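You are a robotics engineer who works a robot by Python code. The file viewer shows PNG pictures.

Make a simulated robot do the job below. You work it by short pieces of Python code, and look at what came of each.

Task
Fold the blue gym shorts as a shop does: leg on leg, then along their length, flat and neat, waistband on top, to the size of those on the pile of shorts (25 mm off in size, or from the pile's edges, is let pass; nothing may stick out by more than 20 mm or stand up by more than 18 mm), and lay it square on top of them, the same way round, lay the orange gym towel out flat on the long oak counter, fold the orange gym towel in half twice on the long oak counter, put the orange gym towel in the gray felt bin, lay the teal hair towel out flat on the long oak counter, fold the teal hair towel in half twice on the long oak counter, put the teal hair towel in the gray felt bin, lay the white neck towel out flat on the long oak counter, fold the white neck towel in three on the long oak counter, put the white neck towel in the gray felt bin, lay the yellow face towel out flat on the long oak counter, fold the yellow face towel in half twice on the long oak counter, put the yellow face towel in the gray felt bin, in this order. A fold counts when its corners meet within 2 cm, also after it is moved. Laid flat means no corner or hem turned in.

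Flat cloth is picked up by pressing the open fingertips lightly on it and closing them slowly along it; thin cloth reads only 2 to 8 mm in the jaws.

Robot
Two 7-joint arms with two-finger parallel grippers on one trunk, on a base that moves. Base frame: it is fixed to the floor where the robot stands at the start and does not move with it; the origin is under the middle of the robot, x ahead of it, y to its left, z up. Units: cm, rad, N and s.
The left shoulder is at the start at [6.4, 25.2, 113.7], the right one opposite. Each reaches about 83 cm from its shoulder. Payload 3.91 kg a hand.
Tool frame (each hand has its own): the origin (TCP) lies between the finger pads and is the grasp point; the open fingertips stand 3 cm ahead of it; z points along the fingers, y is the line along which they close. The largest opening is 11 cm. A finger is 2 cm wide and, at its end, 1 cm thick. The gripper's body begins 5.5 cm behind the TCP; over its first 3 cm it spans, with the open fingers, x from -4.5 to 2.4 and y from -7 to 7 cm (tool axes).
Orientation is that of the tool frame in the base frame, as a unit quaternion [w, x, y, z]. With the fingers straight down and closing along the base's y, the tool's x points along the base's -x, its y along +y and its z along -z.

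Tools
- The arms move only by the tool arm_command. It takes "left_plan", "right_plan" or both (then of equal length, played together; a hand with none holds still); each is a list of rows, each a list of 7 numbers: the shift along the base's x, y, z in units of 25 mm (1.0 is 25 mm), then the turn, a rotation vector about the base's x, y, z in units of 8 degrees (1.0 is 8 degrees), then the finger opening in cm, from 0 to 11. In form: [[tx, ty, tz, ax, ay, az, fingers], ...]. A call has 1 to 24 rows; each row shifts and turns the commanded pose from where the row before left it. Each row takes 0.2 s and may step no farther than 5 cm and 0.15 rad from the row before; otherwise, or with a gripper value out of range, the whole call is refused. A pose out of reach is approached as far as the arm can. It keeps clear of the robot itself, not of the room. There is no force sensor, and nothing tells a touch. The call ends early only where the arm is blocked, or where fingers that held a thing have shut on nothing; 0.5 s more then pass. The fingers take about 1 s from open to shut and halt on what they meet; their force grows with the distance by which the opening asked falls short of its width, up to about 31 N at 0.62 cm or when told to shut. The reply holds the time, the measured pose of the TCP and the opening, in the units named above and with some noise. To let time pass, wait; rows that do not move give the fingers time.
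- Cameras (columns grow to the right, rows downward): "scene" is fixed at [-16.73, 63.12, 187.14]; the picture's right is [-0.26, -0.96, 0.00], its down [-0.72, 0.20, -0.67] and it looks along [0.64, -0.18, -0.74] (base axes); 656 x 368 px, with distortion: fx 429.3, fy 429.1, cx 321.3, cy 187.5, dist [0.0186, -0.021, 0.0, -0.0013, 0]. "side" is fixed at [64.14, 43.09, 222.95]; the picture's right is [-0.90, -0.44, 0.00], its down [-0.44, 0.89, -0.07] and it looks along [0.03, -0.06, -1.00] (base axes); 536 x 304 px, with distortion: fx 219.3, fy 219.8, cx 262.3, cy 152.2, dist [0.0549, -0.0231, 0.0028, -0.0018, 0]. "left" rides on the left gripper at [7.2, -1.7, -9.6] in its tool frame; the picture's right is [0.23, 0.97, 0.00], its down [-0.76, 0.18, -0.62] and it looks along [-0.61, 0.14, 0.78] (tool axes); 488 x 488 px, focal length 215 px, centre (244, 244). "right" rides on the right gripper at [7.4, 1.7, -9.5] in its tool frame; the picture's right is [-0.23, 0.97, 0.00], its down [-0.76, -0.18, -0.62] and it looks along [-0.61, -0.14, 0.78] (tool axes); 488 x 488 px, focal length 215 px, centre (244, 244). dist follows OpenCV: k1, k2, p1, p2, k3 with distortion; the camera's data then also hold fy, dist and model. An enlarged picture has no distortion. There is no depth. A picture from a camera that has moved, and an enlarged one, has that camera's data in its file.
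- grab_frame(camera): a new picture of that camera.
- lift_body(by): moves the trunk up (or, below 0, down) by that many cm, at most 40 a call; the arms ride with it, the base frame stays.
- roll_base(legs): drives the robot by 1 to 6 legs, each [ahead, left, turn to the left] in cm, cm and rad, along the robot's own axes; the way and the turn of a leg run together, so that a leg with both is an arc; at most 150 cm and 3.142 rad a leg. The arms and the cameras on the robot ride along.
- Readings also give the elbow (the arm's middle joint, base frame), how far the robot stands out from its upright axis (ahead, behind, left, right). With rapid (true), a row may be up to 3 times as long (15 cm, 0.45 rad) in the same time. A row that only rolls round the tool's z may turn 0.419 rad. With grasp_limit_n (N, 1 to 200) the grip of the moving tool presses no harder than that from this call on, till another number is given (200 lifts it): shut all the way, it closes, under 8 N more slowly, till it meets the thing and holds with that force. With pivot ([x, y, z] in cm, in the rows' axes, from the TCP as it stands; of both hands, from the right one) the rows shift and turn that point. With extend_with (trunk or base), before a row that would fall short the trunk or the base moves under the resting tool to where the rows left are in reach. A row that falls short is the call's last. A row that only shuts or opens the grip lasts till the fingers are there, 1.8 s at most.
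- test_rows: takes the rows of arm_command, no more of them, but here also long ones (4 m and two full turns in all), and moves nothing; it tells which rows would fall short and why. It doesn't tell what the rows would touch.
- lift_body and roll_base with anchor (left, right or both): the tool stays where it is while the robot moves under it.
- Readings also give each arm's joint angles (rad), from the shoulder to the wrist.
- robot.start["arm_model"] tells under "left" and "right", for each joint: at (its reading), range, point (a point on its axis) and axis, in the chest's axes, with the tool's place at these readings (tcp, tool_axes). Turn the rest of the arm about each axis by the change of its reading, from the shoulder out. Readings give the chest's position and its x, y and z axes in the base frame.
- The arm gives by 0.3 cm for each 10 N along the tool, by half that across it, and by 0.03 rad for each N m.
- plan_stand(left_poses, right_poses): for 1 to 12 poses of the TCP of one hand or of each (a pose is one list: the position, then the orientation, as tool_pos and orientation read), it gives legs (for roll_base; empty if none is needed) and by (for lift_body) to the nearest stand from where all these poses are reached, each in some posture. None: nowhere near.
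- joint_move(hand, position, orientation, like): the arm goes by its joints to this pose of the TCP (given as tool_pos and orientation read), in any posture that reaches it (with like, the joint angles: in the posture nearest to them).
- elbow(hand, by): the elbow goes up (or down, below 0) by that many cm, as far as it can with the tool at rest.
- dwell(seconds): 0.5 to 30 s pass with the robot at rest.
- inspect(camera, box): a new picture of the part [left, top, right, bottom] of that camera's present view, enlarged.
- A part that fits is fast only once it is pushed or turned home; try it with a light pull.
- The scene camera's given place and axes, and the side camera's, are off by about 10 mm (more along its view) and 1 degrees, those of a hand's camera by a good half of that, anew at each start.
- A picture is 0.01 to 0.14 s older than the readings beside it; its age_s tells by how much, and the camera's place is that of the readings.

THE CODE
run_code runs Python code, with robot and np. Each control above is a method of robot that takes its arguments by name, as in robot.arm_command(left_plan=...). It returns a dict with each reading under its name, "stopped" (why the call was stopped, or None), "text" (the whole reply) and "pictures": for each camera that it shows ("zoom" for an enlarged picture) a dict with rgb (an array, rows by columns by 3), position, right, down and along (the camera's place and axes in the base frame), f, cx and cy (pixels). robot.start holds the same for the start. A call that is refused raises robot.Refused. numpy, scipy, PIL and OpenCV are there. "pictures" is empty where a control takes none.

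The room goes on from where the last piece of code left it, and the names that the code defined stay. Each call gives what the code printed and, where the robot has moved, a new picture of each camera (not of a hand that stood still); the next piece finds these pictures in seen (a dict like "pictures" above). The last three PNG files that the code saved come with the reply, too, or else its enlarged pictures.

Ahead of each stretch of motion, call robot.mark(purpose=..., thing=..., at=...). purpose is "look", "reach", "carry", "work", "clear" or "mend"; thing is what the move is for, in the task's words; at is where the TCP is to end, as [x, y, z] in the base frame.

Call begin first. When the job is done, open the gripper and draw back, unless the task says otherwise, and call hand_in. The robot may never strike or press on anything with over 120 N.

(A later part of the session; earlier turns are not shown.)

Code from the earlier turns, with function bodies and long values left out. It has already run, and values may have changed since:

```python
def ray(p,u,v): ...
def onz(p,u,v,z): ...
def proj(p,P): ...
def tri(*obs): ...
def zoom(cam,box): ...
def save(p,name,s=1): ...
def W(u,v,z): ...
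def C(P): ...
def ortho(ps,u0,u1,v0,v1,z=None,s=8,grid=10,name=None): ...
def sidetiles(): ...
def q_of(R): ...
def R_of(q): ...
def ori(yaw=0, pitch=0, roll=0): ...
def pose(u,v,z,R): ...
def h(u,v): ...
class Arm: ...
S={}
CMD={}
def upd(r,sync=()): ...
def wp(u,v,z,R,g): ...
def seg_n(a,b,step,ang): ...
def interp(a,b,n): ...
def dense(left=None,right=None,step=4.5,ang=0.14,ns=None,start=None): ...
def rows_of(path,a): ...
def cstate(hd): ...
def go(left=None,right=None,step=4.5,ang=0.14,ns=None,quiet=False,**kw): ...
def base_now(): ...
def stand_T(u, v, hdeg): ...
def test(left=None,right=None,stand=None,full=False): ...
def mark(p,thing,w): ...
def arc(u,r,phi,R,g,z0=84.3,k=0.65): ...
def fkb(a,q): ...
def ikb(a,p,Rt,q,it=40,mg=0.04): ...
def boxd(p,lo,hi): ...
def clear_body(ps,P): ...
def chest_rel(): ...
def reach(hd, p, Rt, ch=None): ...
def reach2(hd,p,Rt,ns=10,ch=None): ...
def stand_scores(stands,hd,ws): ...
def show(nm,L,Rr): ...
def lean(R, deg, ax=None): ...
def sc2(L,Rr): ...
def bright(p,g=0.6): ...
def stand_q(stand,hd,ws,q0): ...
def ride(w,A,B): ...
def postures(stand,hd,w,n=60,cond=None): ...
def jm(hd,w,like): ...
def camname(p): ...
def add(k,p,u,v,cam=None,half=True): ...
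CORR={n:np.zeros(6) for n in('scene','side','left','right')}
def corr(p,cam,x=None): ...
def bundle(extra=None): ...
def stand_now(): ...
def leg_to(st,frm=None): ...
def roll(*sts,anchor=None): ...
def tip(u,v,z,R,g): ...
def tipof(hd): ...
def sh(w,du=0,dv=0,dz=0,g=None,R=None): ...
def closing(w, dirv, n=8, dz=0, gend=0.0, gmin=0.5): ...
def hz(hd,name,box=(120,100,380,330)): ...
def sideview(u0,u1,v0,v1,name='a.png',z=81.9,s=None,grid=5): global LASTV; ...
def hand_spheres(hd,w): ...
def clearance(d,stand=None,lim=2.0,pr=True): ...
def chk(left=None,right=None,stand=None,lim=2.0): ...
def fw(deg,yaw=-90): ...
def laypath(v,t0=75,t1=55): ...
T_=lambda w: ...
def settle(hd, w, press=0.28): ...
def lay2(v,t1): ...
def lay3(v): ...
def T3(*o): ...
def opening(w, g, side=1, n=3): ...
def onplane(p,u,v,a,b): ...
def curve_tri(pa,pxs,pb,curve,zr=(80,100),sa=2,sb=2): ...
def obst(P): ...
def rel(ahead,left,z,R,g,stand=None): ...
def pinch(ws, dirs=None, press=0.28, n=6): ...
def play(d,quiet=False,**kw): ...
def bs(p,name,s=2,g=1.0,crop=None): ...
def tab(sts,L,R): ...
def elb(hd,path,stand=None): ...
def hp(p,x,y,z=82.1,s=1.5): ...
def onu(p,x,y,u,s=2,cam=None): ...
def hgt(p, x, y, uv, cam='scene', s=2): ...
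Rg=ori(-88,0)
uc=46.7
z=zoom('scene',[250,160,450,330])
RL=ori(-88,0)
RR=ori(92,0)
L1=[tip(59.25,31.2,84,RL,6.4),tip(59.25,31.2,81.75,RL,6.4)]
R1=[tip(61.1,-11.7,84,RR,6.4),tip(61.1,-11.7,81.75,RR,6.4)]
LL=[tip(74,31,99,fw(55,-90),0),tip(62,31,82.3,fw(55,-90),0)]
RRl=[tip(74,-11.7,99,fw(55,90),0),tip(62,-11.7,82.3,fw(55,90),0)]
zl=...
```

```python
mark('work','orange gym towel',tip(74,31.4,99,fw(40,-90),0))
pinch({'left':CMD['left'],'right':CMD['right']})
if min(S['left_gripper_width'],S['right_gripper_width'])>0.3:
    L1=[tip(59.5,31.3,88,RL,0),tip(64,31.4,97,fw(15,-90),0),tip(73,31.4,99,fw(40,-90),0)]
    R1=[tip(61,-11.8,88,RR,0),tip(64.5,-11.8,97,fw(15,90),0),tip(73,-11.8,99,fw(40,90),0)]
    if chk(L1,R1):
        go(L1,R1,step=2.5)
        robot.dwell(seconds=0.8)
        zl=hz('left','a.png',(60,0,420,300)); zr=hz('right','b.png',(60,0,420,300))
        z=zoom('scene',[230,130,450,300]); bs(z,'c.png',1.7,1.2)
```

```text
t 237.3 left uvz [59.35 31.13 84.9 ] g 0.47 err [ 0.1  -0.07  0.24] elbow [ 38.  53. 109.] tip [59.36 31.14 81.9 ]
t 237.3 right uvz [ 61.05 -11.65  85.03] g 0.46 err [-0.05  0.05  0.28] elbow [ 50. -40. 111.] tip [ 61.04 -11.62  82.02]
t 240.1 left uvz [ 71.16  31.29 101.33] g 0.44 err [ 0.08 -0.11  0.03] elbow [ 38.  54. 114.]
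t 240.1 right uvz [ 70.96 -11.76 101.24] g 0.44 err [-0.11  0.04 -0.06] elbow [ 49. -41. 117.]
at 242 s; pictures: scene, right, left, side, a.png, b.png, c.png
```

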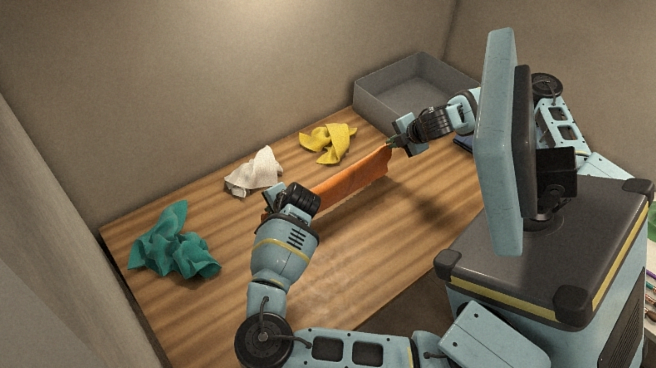

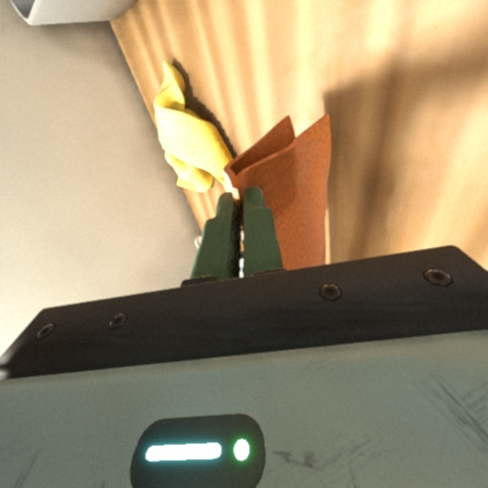

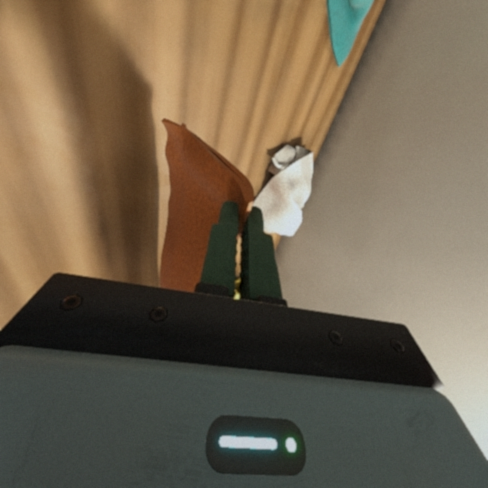

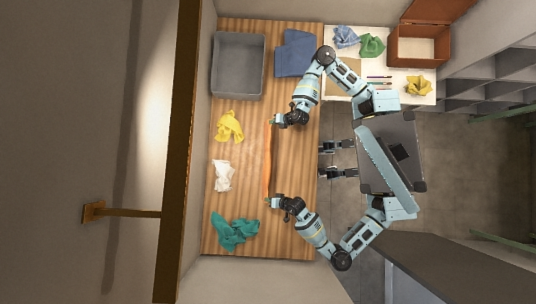

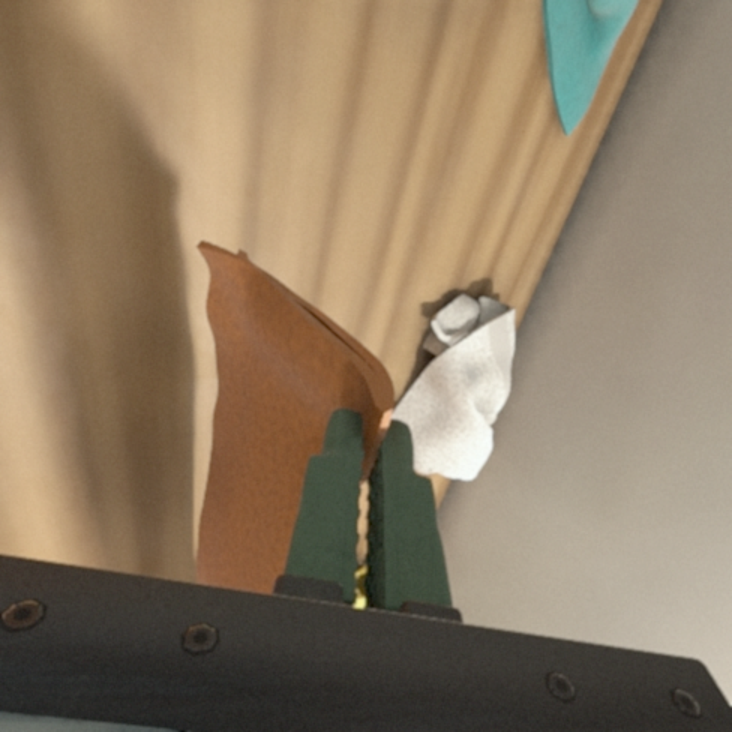

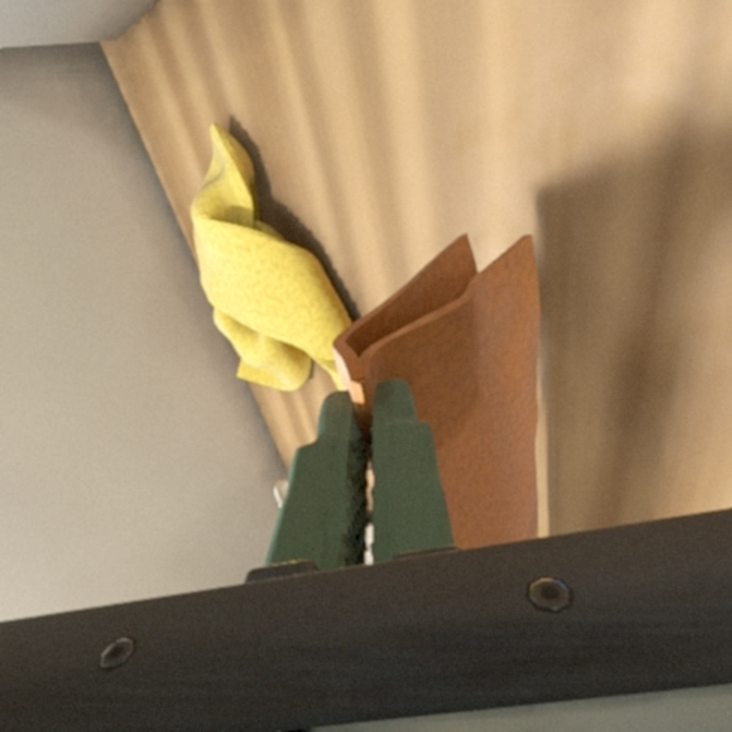

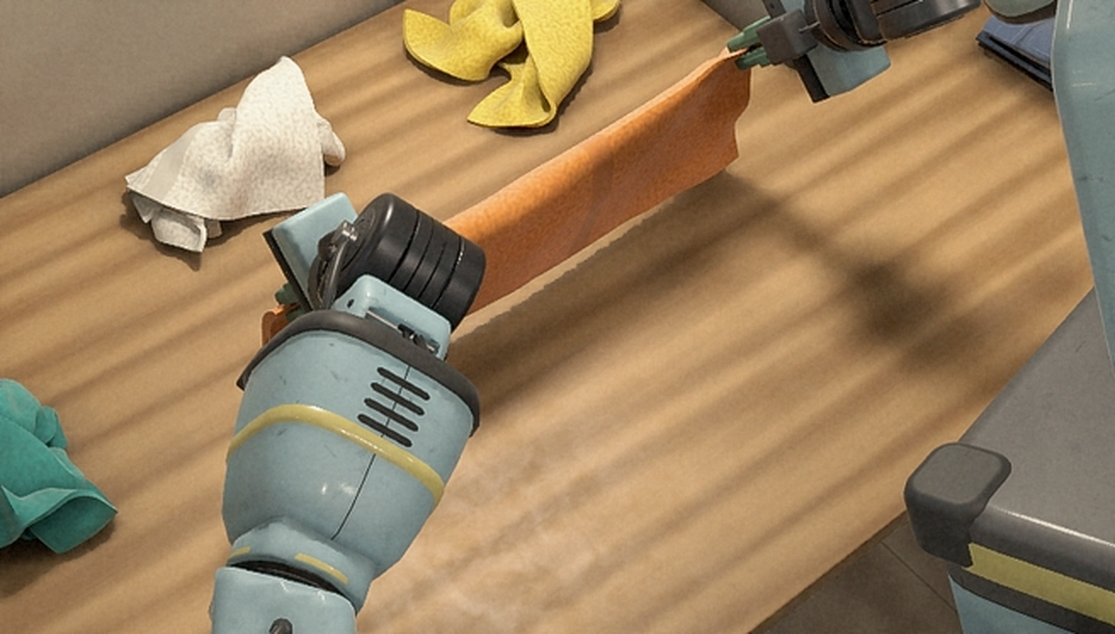

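```python
def both(u,z,deg,vl=31.4,vr=-11.8,g=0): return tip(u,vl,z,fw(deg,-90),g),tip(u,vr,z,fw(deg,90),g)
P=[both(73,95.8,48),both(67,91,52),both(61,85,52),both(59,83.2,52)]
L1=[p[0] for p in P];R1=[p[1] for p in P]
if chk(L1,R1):
    go(L1,R1,step=2.0)
    zl=hz('left','a.png',(60,60,420,330)); zr=hz('right','b.png',(60,60,420,330))
    sideview(50,85,-22,40,'c.png')
```

```text
CLOSE {('left', 'counter'): (1.9, 'body', 11), ('right', 'counter'): (1.9, 'body', 11)}
t 246.2 left uvz [56.7  31.35 85.  ] g 0.44 err [ 0.06 -0.05 -0.05] elbow [ 29.  58. 105.]
t 246.2 right uvz [ 56.55 -11.75  84.97] g 0.44 err [-0.08  0.05 -0.08] elbow [ 49. -40. 106.]
at 246 s; pictures: scene, right, left, side, a.png, b.png, c.png
```

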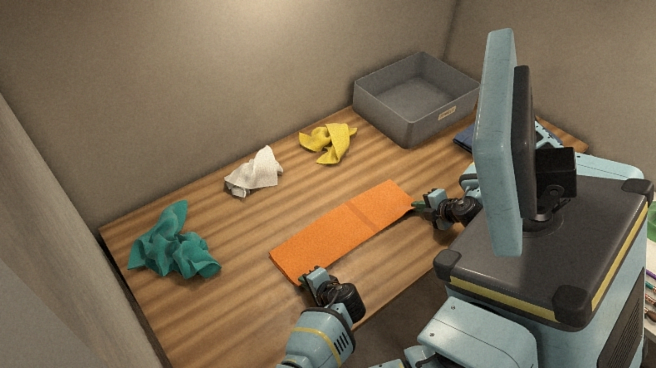

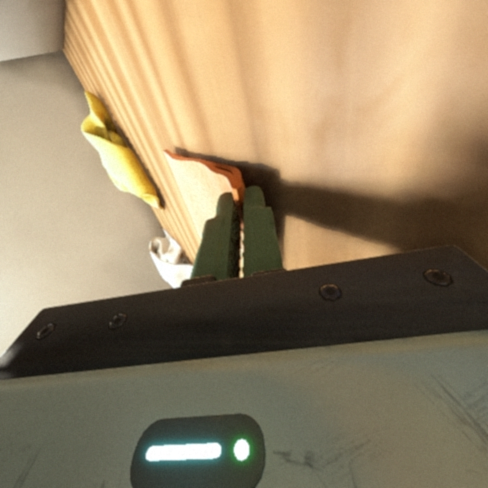

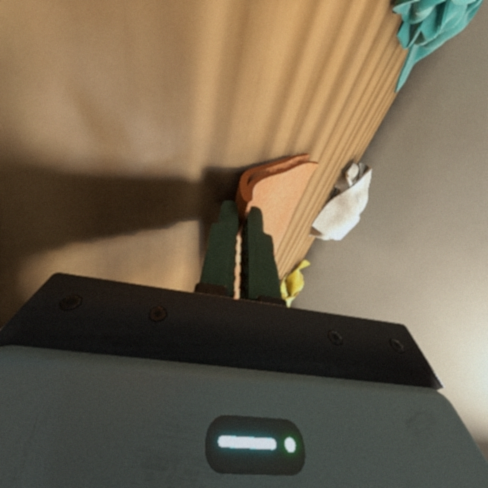

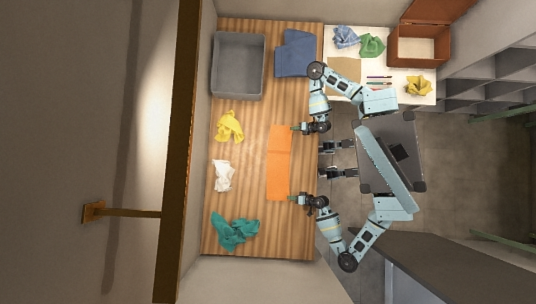

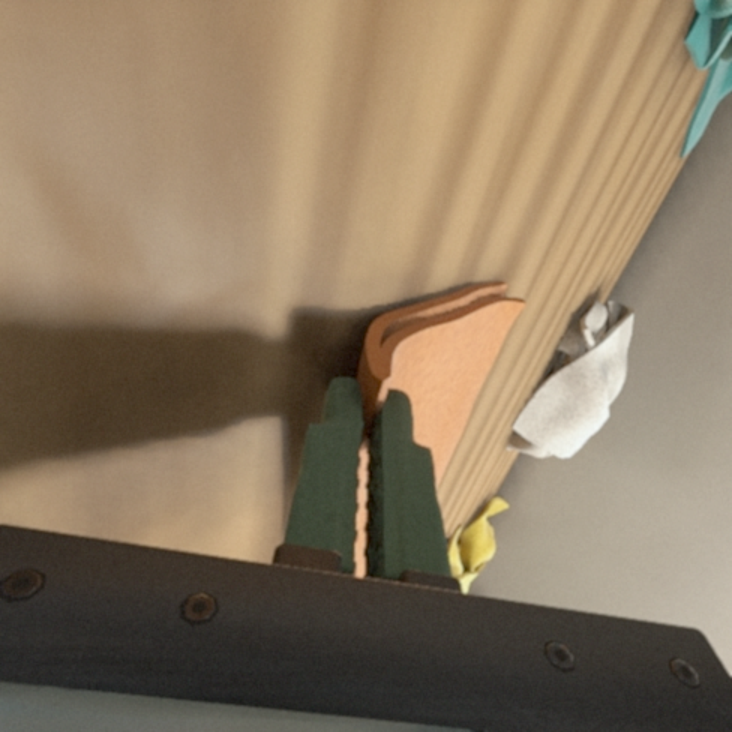

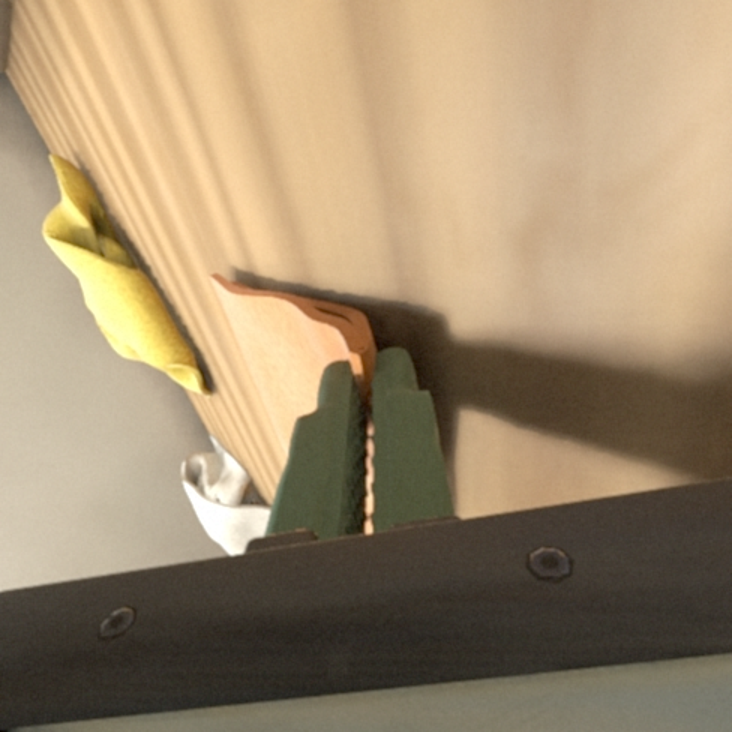

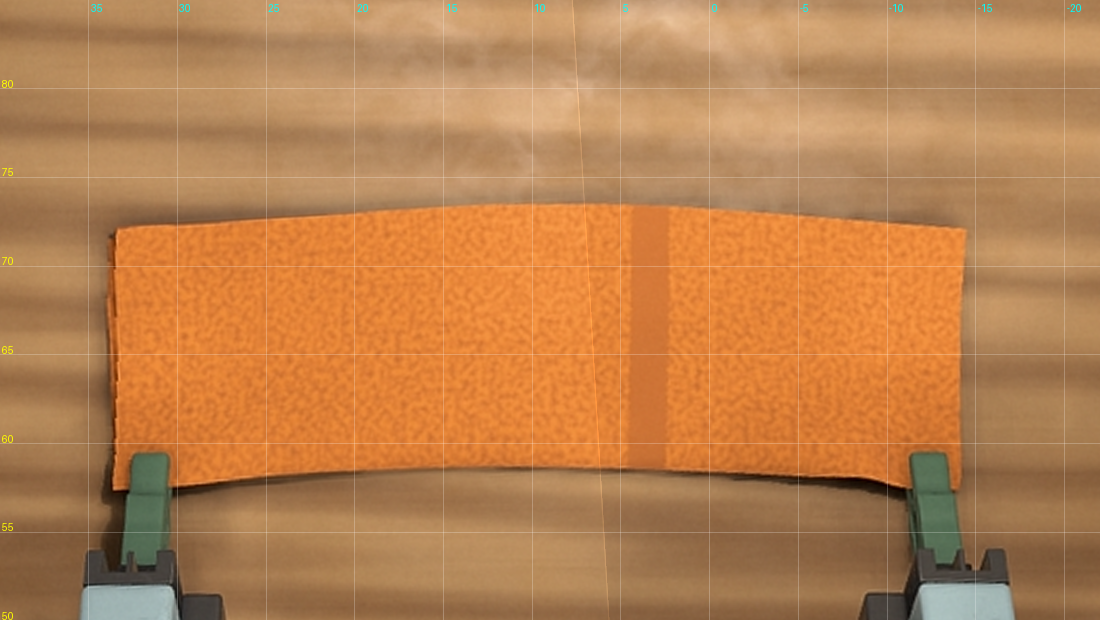

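```python
wl,wr=both(58.8,82.7,52)
ol=opening(wl,3.2,side=-1,n=2); orr=opening(wr,3.2,side=1,n=2)
L1=[wl]+ol+[sh(ol[-1],du=-3,dz=0.3),sh(ol[-1],du=-4,dz=5),tip(54,33,98,ori(-30,15),4.5)]
R1=[wr]+orr+[sh(orr[-1],du=-3,dz=0.3),sh(orr[-1],du=-4,dz=5),tip(60,4,96,ori(10,0),7.5)]
if chk(L1,R1):
    mark('clear','orange gym towel',L1[-1]); go(L1,R1,step=[1,1,1,2,4,4.5])
    sideview(50,85,-22,40,'a.png')
    z=zoom('scene',[250,160,450,300]); bs(z,'b.png',1.7,1.2)
```

```text
REACH right hand would fall short: row 4, 5, 6 (row 4: joint 4 at its end (1 is at the shoulder); short by 1.6 cm and 0.0 rad; another posture of the arm reaches the last pose;
CLOSE {('left', 'counter'): (1.4, 'body', 0), ('right', 'counter'): (-0.0, 'elbow', 14), ('right', 'table'): (-3.0, 'elbow', 6)}
at 246 s; pictures: scene, side
```

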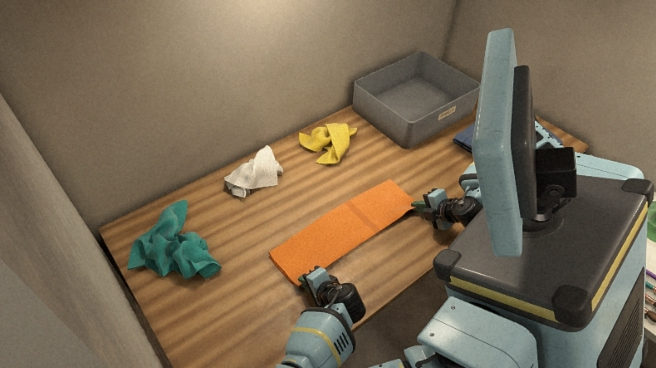

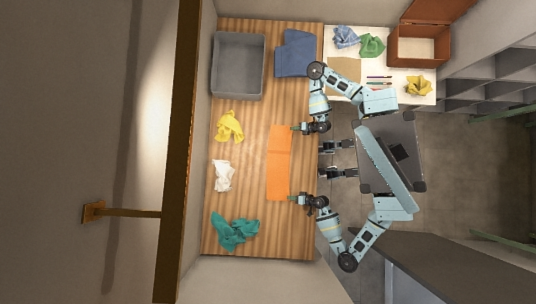

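```python
def ftip(u,v,z,R,g,side):
    # pose from the place of the pad-side end of one finger (side=+1: +y finger)
    return [W(u,v,z)-3*R[:,2]-side*R[:,1]*g/2,R,g]
ol=opening(wl,3.2,side=-1,n=2); orr=opening(wr,3.2,side=1,n=2)
L1=[wl]+ol+[ftip(55.8,31.8,82.8,fw(42,-90),3.4,-1),tip(55,32.5,89,fw(30,-90),4),tip(54,33,98,ori(-30,10),4.5)]
R1=[wr]+orr+[ftip(55.8,-12.2,82.8,fw(40,90),3.4,1),tip(55.5,-11,89,fw(22,90),4),tip(60,4,96,ori(10,0),7.5)]
if chk(L1,R1):
    mark('clear','orange gym towel',L1[-1]); go(L1,R1,step=[1,1,1,2,4,4.5])
    sideview(50,85,-22,40,'a.png')
    z=zoom('scene',[250,160,450,300]); bs(z,'b.png',1.7,1.2)
```

```text
REACH right hand would fall short: row 4, 5 (row 4: joint 4 at its end (1 is at the shoulder); short by 0.7 cm and 0.052 rad; another posture of the arm reaches the last pose; 
CLOSE {('left', 'counter'): (1.4, 'body', 0), ('right', 'counter'): (1.4, 'body', 0)}
at 246 s; pictures: scene, side
```

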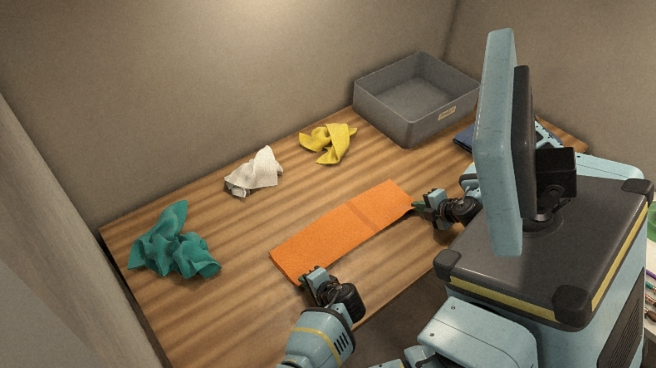

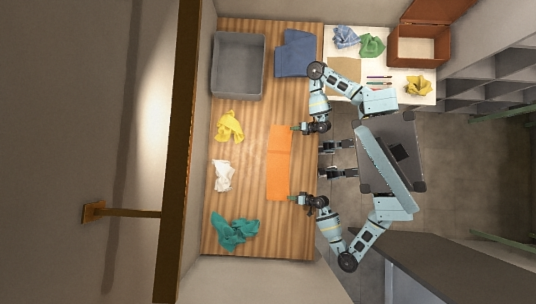

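```python
R1=[wr]+orr+[ftip(56.3,-12.8,82.8,fw(30,90),3.6,1),tip(57,-12,89,fw(10,90),4),tip(60,4,96,ori(10,0),7.5)]
if chk(L1,R1):
    mark('clear','orange gym towel',L1[-1]); go(L1,R1,step=[1,1,1,2,4,4.5])
    sideview(50,85,-22,40,'a.png')
    z=zoom('scene',[250,160,450,300]); bs(z,'b.png',1.7,1.2)
```

```text
CLOSE {('left', 'counter'): (1.4, 'body', 0), ('right', 'counter'): (1.4, 'body', 0)}
t 250.6 left uvz [ 53.68  33.17 101.05] g 4.37 err [ 0.13 -0.09 -0.05] elbow [ 32.  58. 114.]
t 250.6 right uvz [59.84  4.05 98.98] g 7.55 err [-0.16  0.05 -0.02] elbow [ 56. -27. 117.]
at 251 s; pictures: scene, right, left, side, a.png, b.png
```

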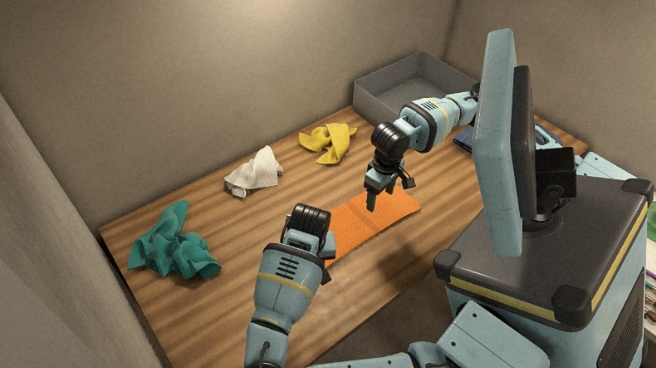

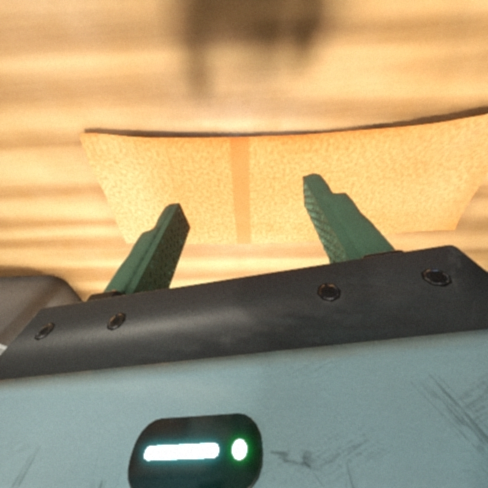

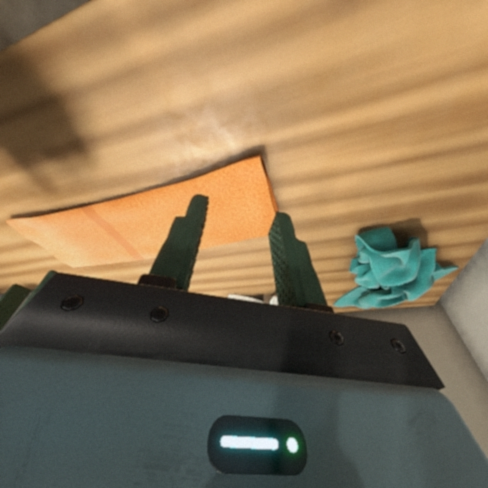

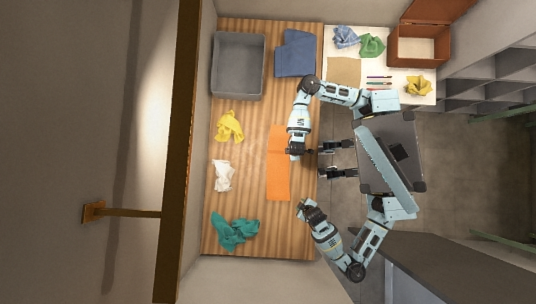

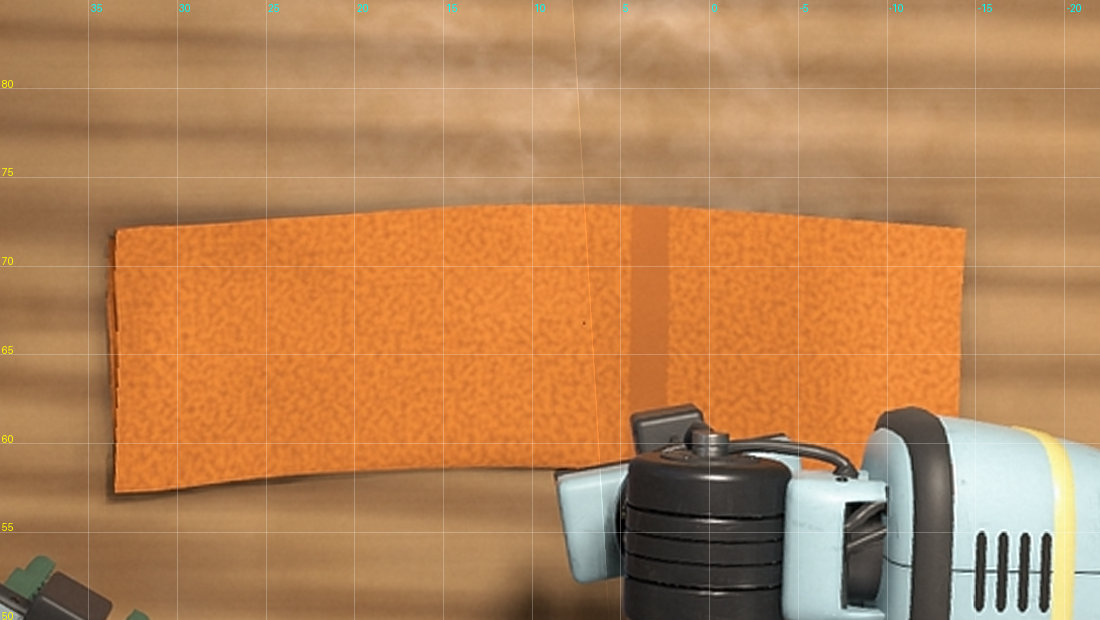

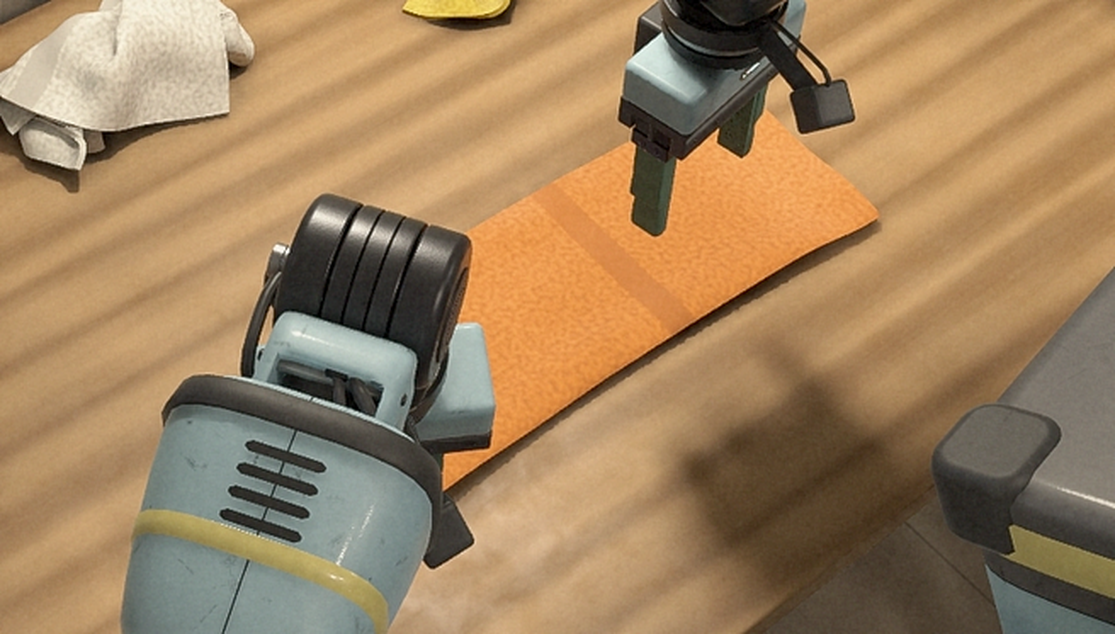

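```python
print(CORR.keys())
Rg=ori(0,0)
R1=[tip(65.9,10.0,85,Rg,7.5),tip(65.9,10.0,82.1,Rg,7.5)]
Rlay=[tip(66,12,107,ori(0,0,25),0),tip(66,0,96,ori(0,0,50),0),tip(66,-12,83,ori(0,0,52),0)]
print(test(None,R1+Rlay))
if chk(None,R1):
    mark('reach','orange gym towel',R1[-1]); go(None,R1,step=[4.5,1.2])
    zr=corr(zoom('right',(0,60,488,330)),'right')
    ortho([zr],55,76,-16,36,z=82.4,s=20,grid=5,name='c.png')
    print(C(W(*C(S['right_tool_pos']))))
    z=zoom('scene',[250,160,450,300]); bs(z,'b.png',1.7,1.2)
```

```text
dict_keys(['scene', 'side', 'left', 'right'])
every row is in reach
t 252.4 right uvz [65.84  9.97 85.34] g 7.55 err [-0.06 -0.03  0.24] elbow [ 56. -19. 110.]
[65.83627375  9.96614058 85.34      ]
at 252 s; pictures: scene, right, side, c.png, b.png
```

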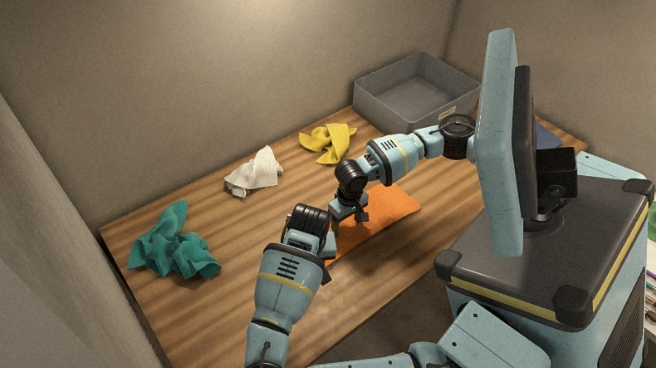

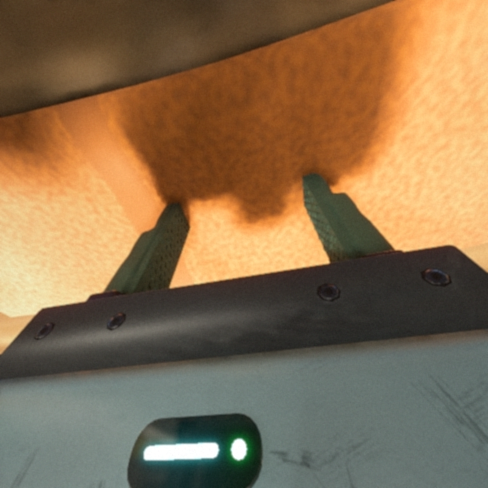

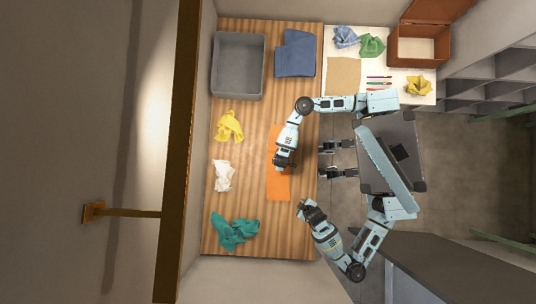

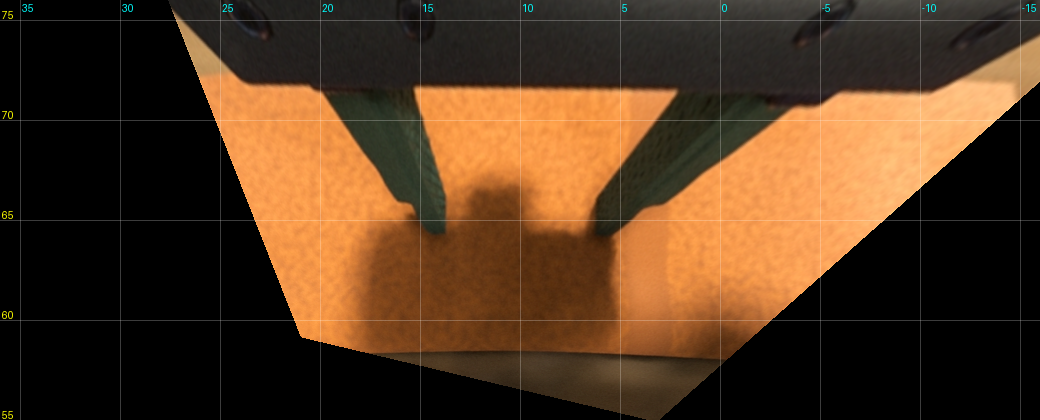

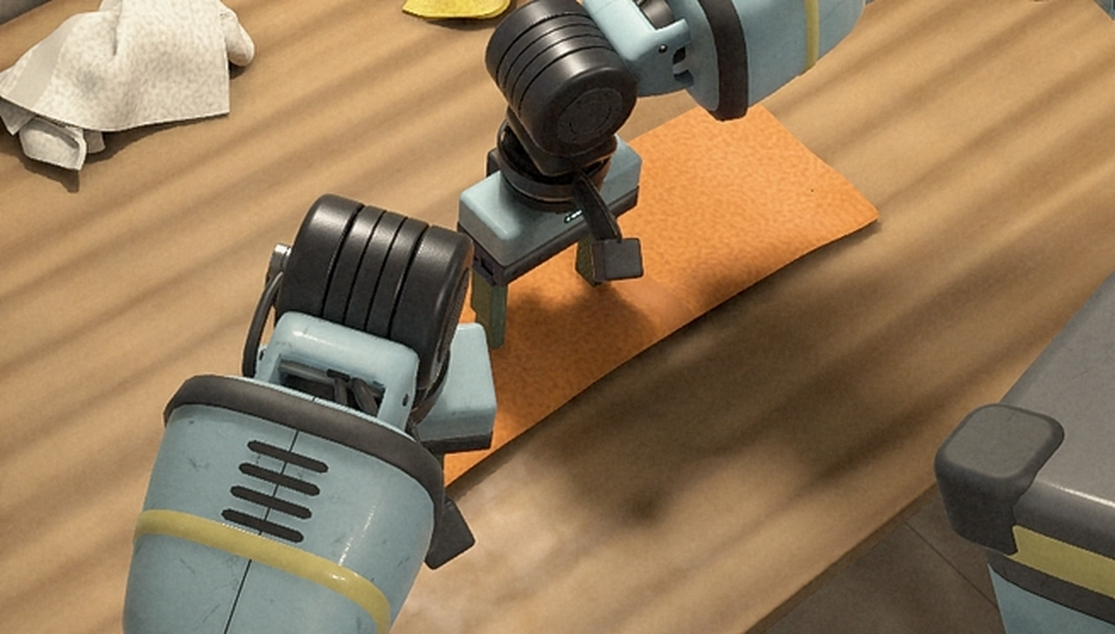

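```python
mark('work','orange gym towel',tip(66,-10,83,ori(0,0,52),0))
pinch({'right':CMD['right']},n=9)
zr=hz('right','a.png',(60,0,420,300))
if S['right_gripper_width']>0.5:
    R1=[tip(65.9,10,90,Rg,0),tip(66,11,100,ori(0,0,8),0),tip(66,13,107.5,ori(0,0,30),0)]
    if chk(None,R1):
        go(None,R1,step=2.5)
        robot.dwell(seconds=0.8)
        zr=hz('right','b.png',(60,0,420,300))
        z=zoom('scene',[250,100,450,270]); bs(z,'c.png',1.7,1.2)
```

```text
t 256.1 right uvz [65.81  9.96 85.33] g 0.86 err [-0.09 -0.04  0.27] elbow [ 56. -19. 110.] tip [65.83  9.97 82.32]
t 258.8 right uvz [ 65.92  11.45 110.03] g 0.82 err [-0.08 -0.05 -0.07] elbow [ 56. -26. 118.]
at 260 s; pictures: scene, right, side, a.png, b.png, c.png
```

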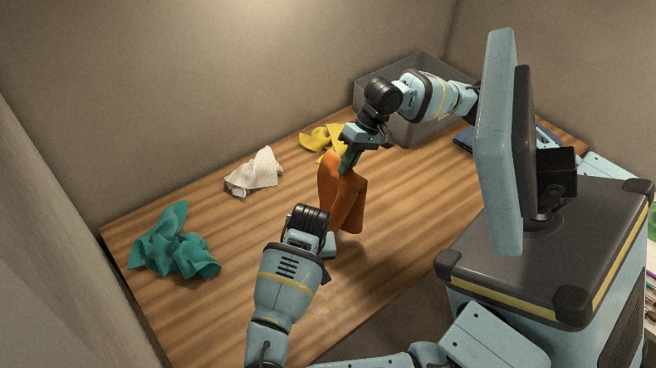

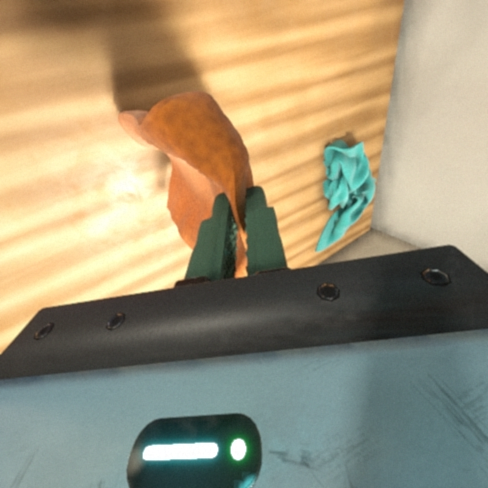

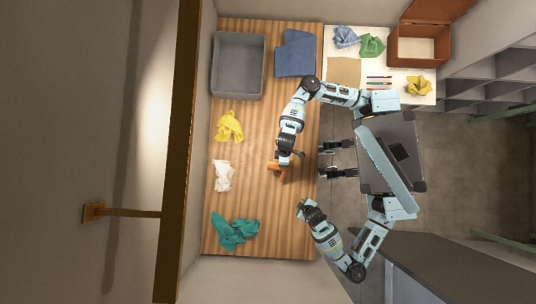

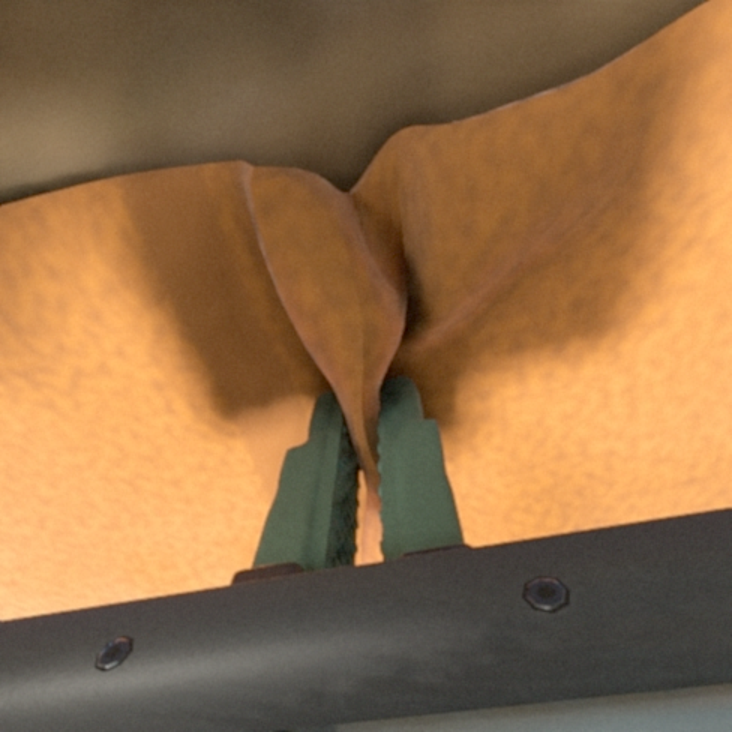

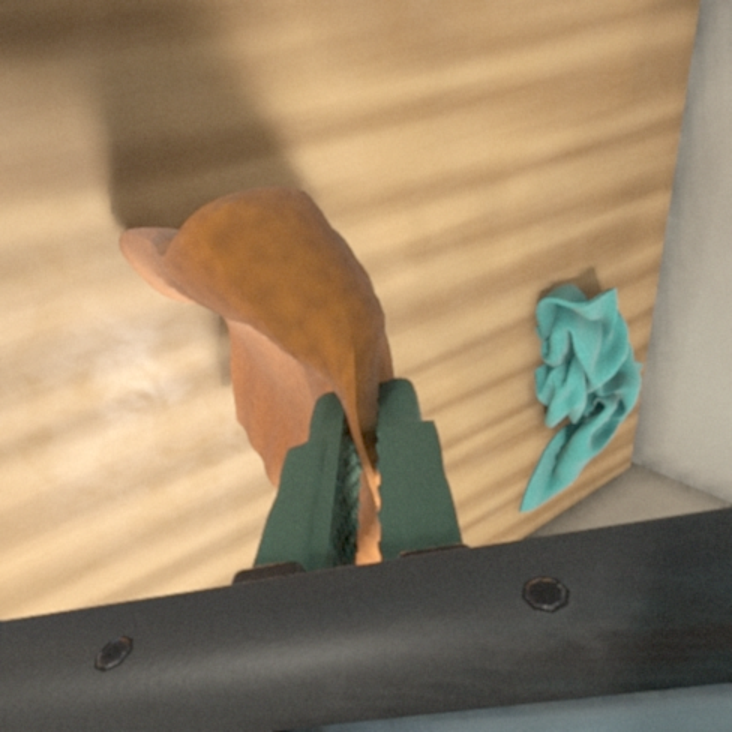

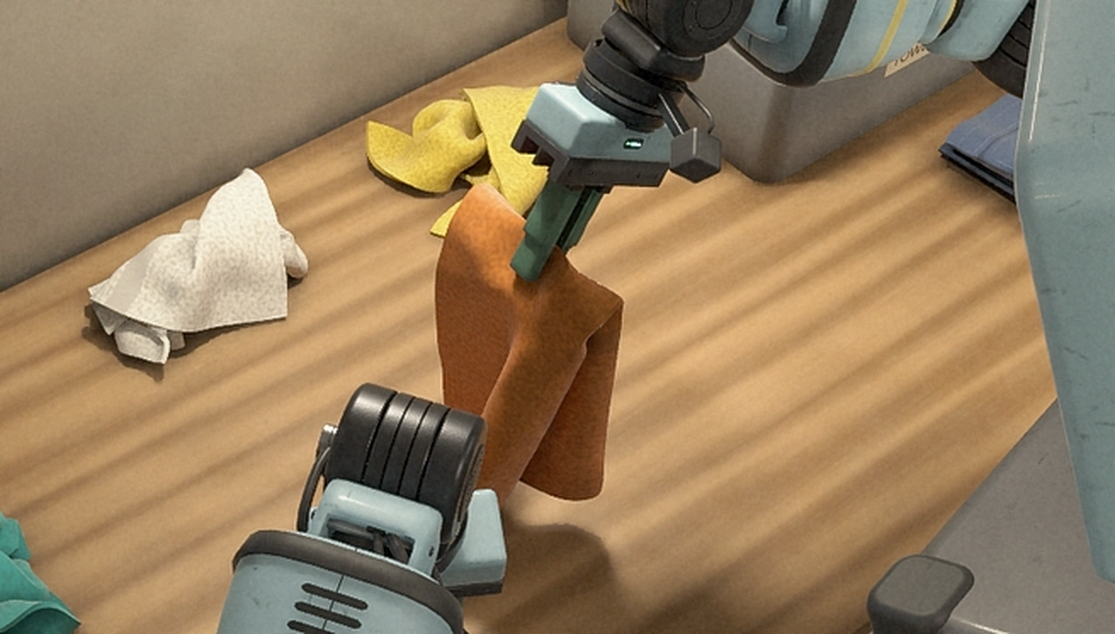

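```python
z=zoom('scene',[295,140,395,250]); bs(z,'a.png',1.7,1.4)
z2=zoom('side',[255,140,310,185]); bs(z2,'b.png',1.7,1.0)
pl=robot.grab_frame(camera='left')['pictures']['left']; bs(pl,'c.png',1.5,1.2)
```

```text
at 262 s; pictures: a.png, b.png, c.png
```

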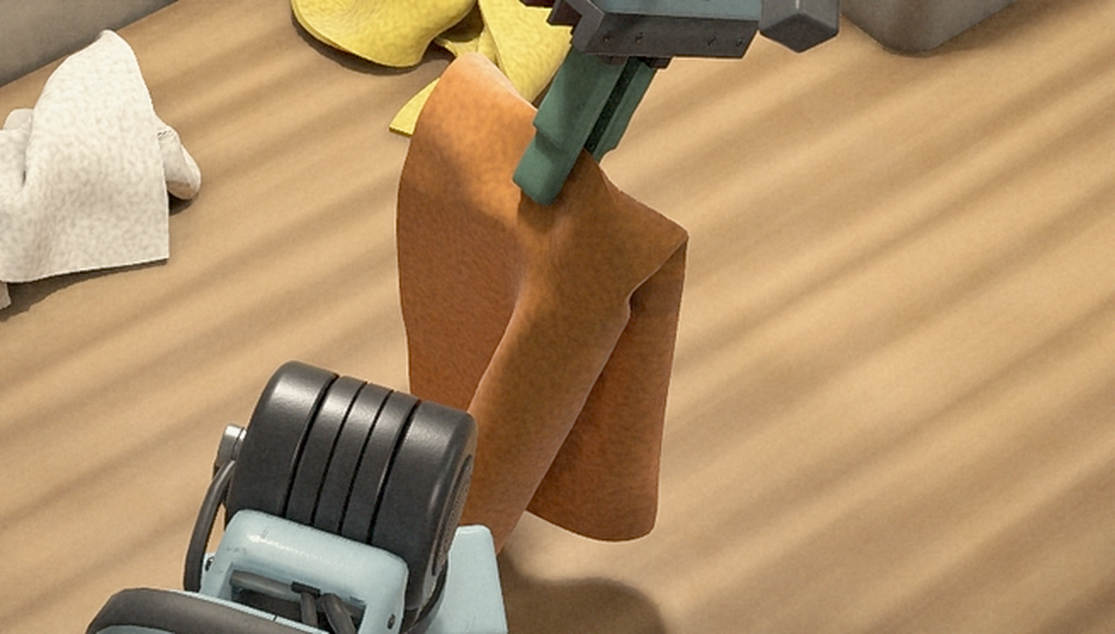

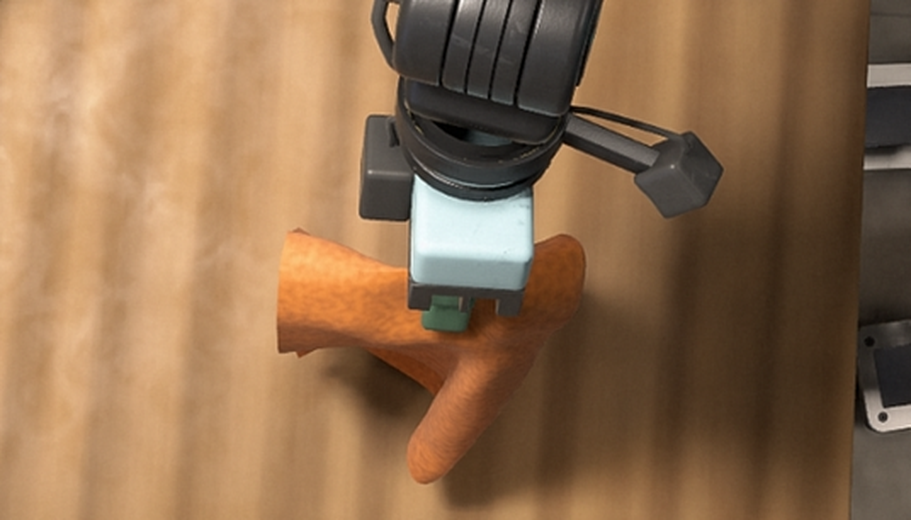

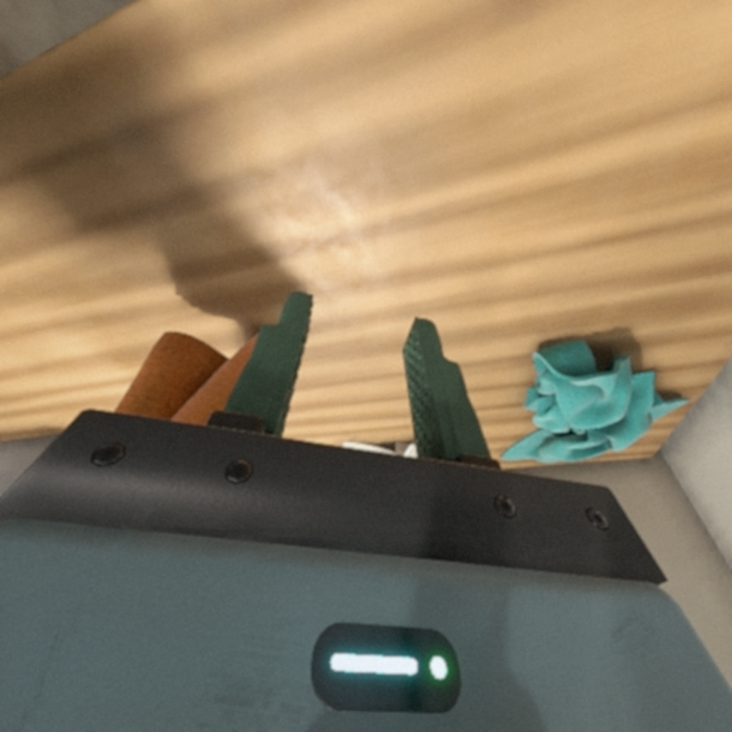

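```python
R1=[tip(66,12.5,104.5,ori(0,0,38),0),tip(66,7,99.5,ori(0,0,46),0),tip(66,0,93,ori(0,0,50),0)]
L1=[tip(52,36,99,ori(-40,15),4.5)]
if chk(None,R1):
    go(None,R1,step=2.0)
    zr=hz('right','a.png',(60,0,460,300))
    z=zoom('scene',[280,130,430,260]); bs(z,'b.png',1.7,1.3)
    sideview(52,80,-12,22,'c.png',s=20)
```

```text
t 264.8 right uvz [65.87 -2.37 94.89] g 0.80 err [-0.13 -0.07 -0.04] elbow [ 48. -42. 105.]
at 265 s; pictures: scene, right, side, a.png, b.png, c.png
```

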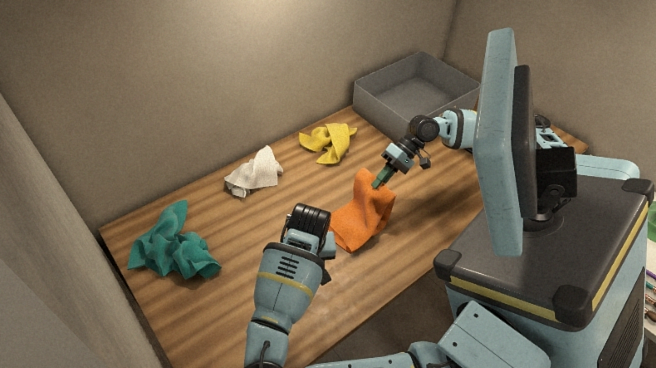

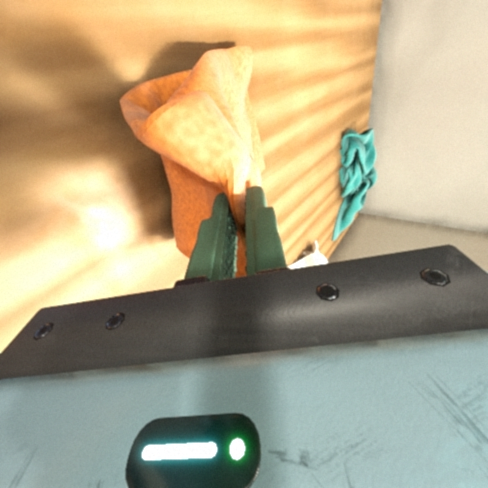

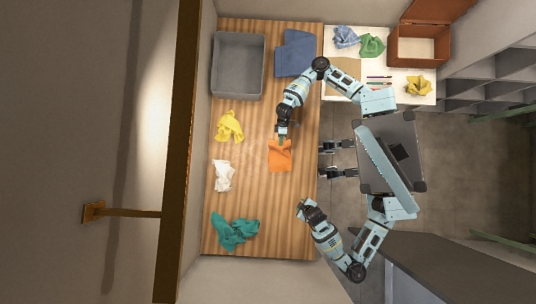

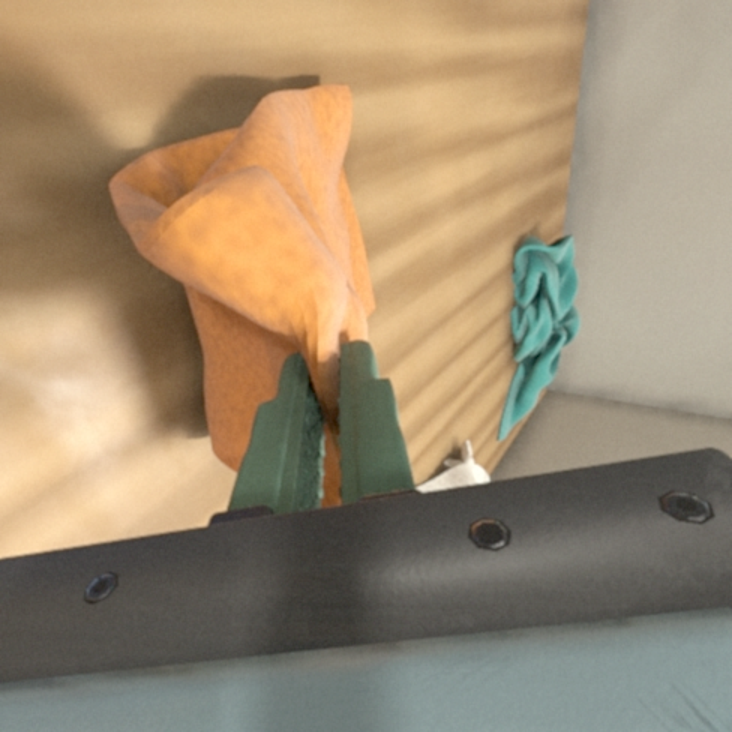

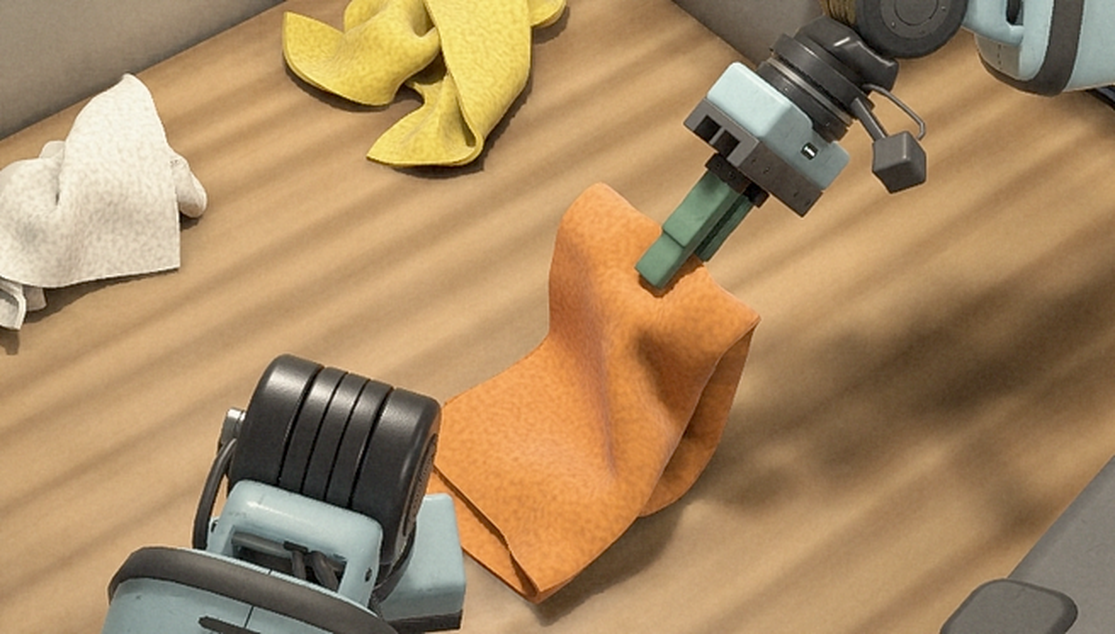

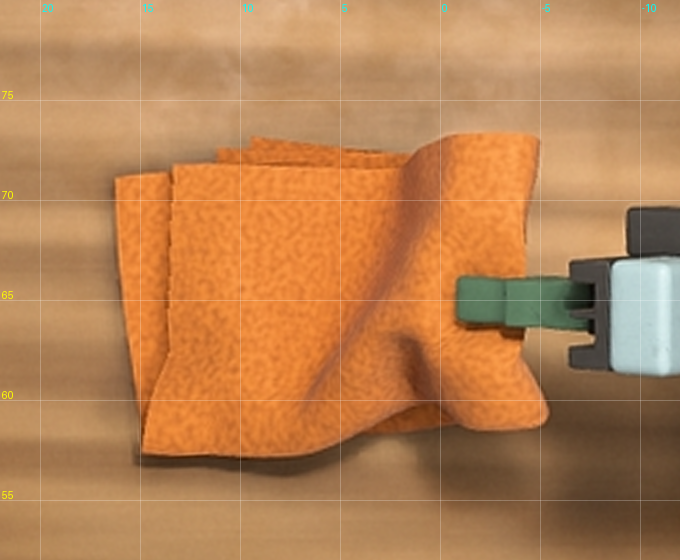

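```python
R1=[tip(66,-6,88.5,ori(0,0,52),0),tip(66,-12,84.5,ori(0,0,52),0),tip(66,-13.5,83.4,ori(0,0,52),0)]
if chk(None,R1):
    go(None,R1,step=1.8)
    zr=hz('right','a.png',(60,0,460,300))
    z=zoom('scene',[300,150,450,260]); bs(z,'b.png',1.7,1.3)
    sideview(52,80,-20,20,'c.png',s=20)
```

```text
t 267.8 right uvz [ 65.85 -15.98  85.12] g 0.82 err [-0.15 -0.11 -0.13] elbow [ 41. -47. 104.]
at 268 s; pictures: scene, right, side, a.png, b.png, c.png
```

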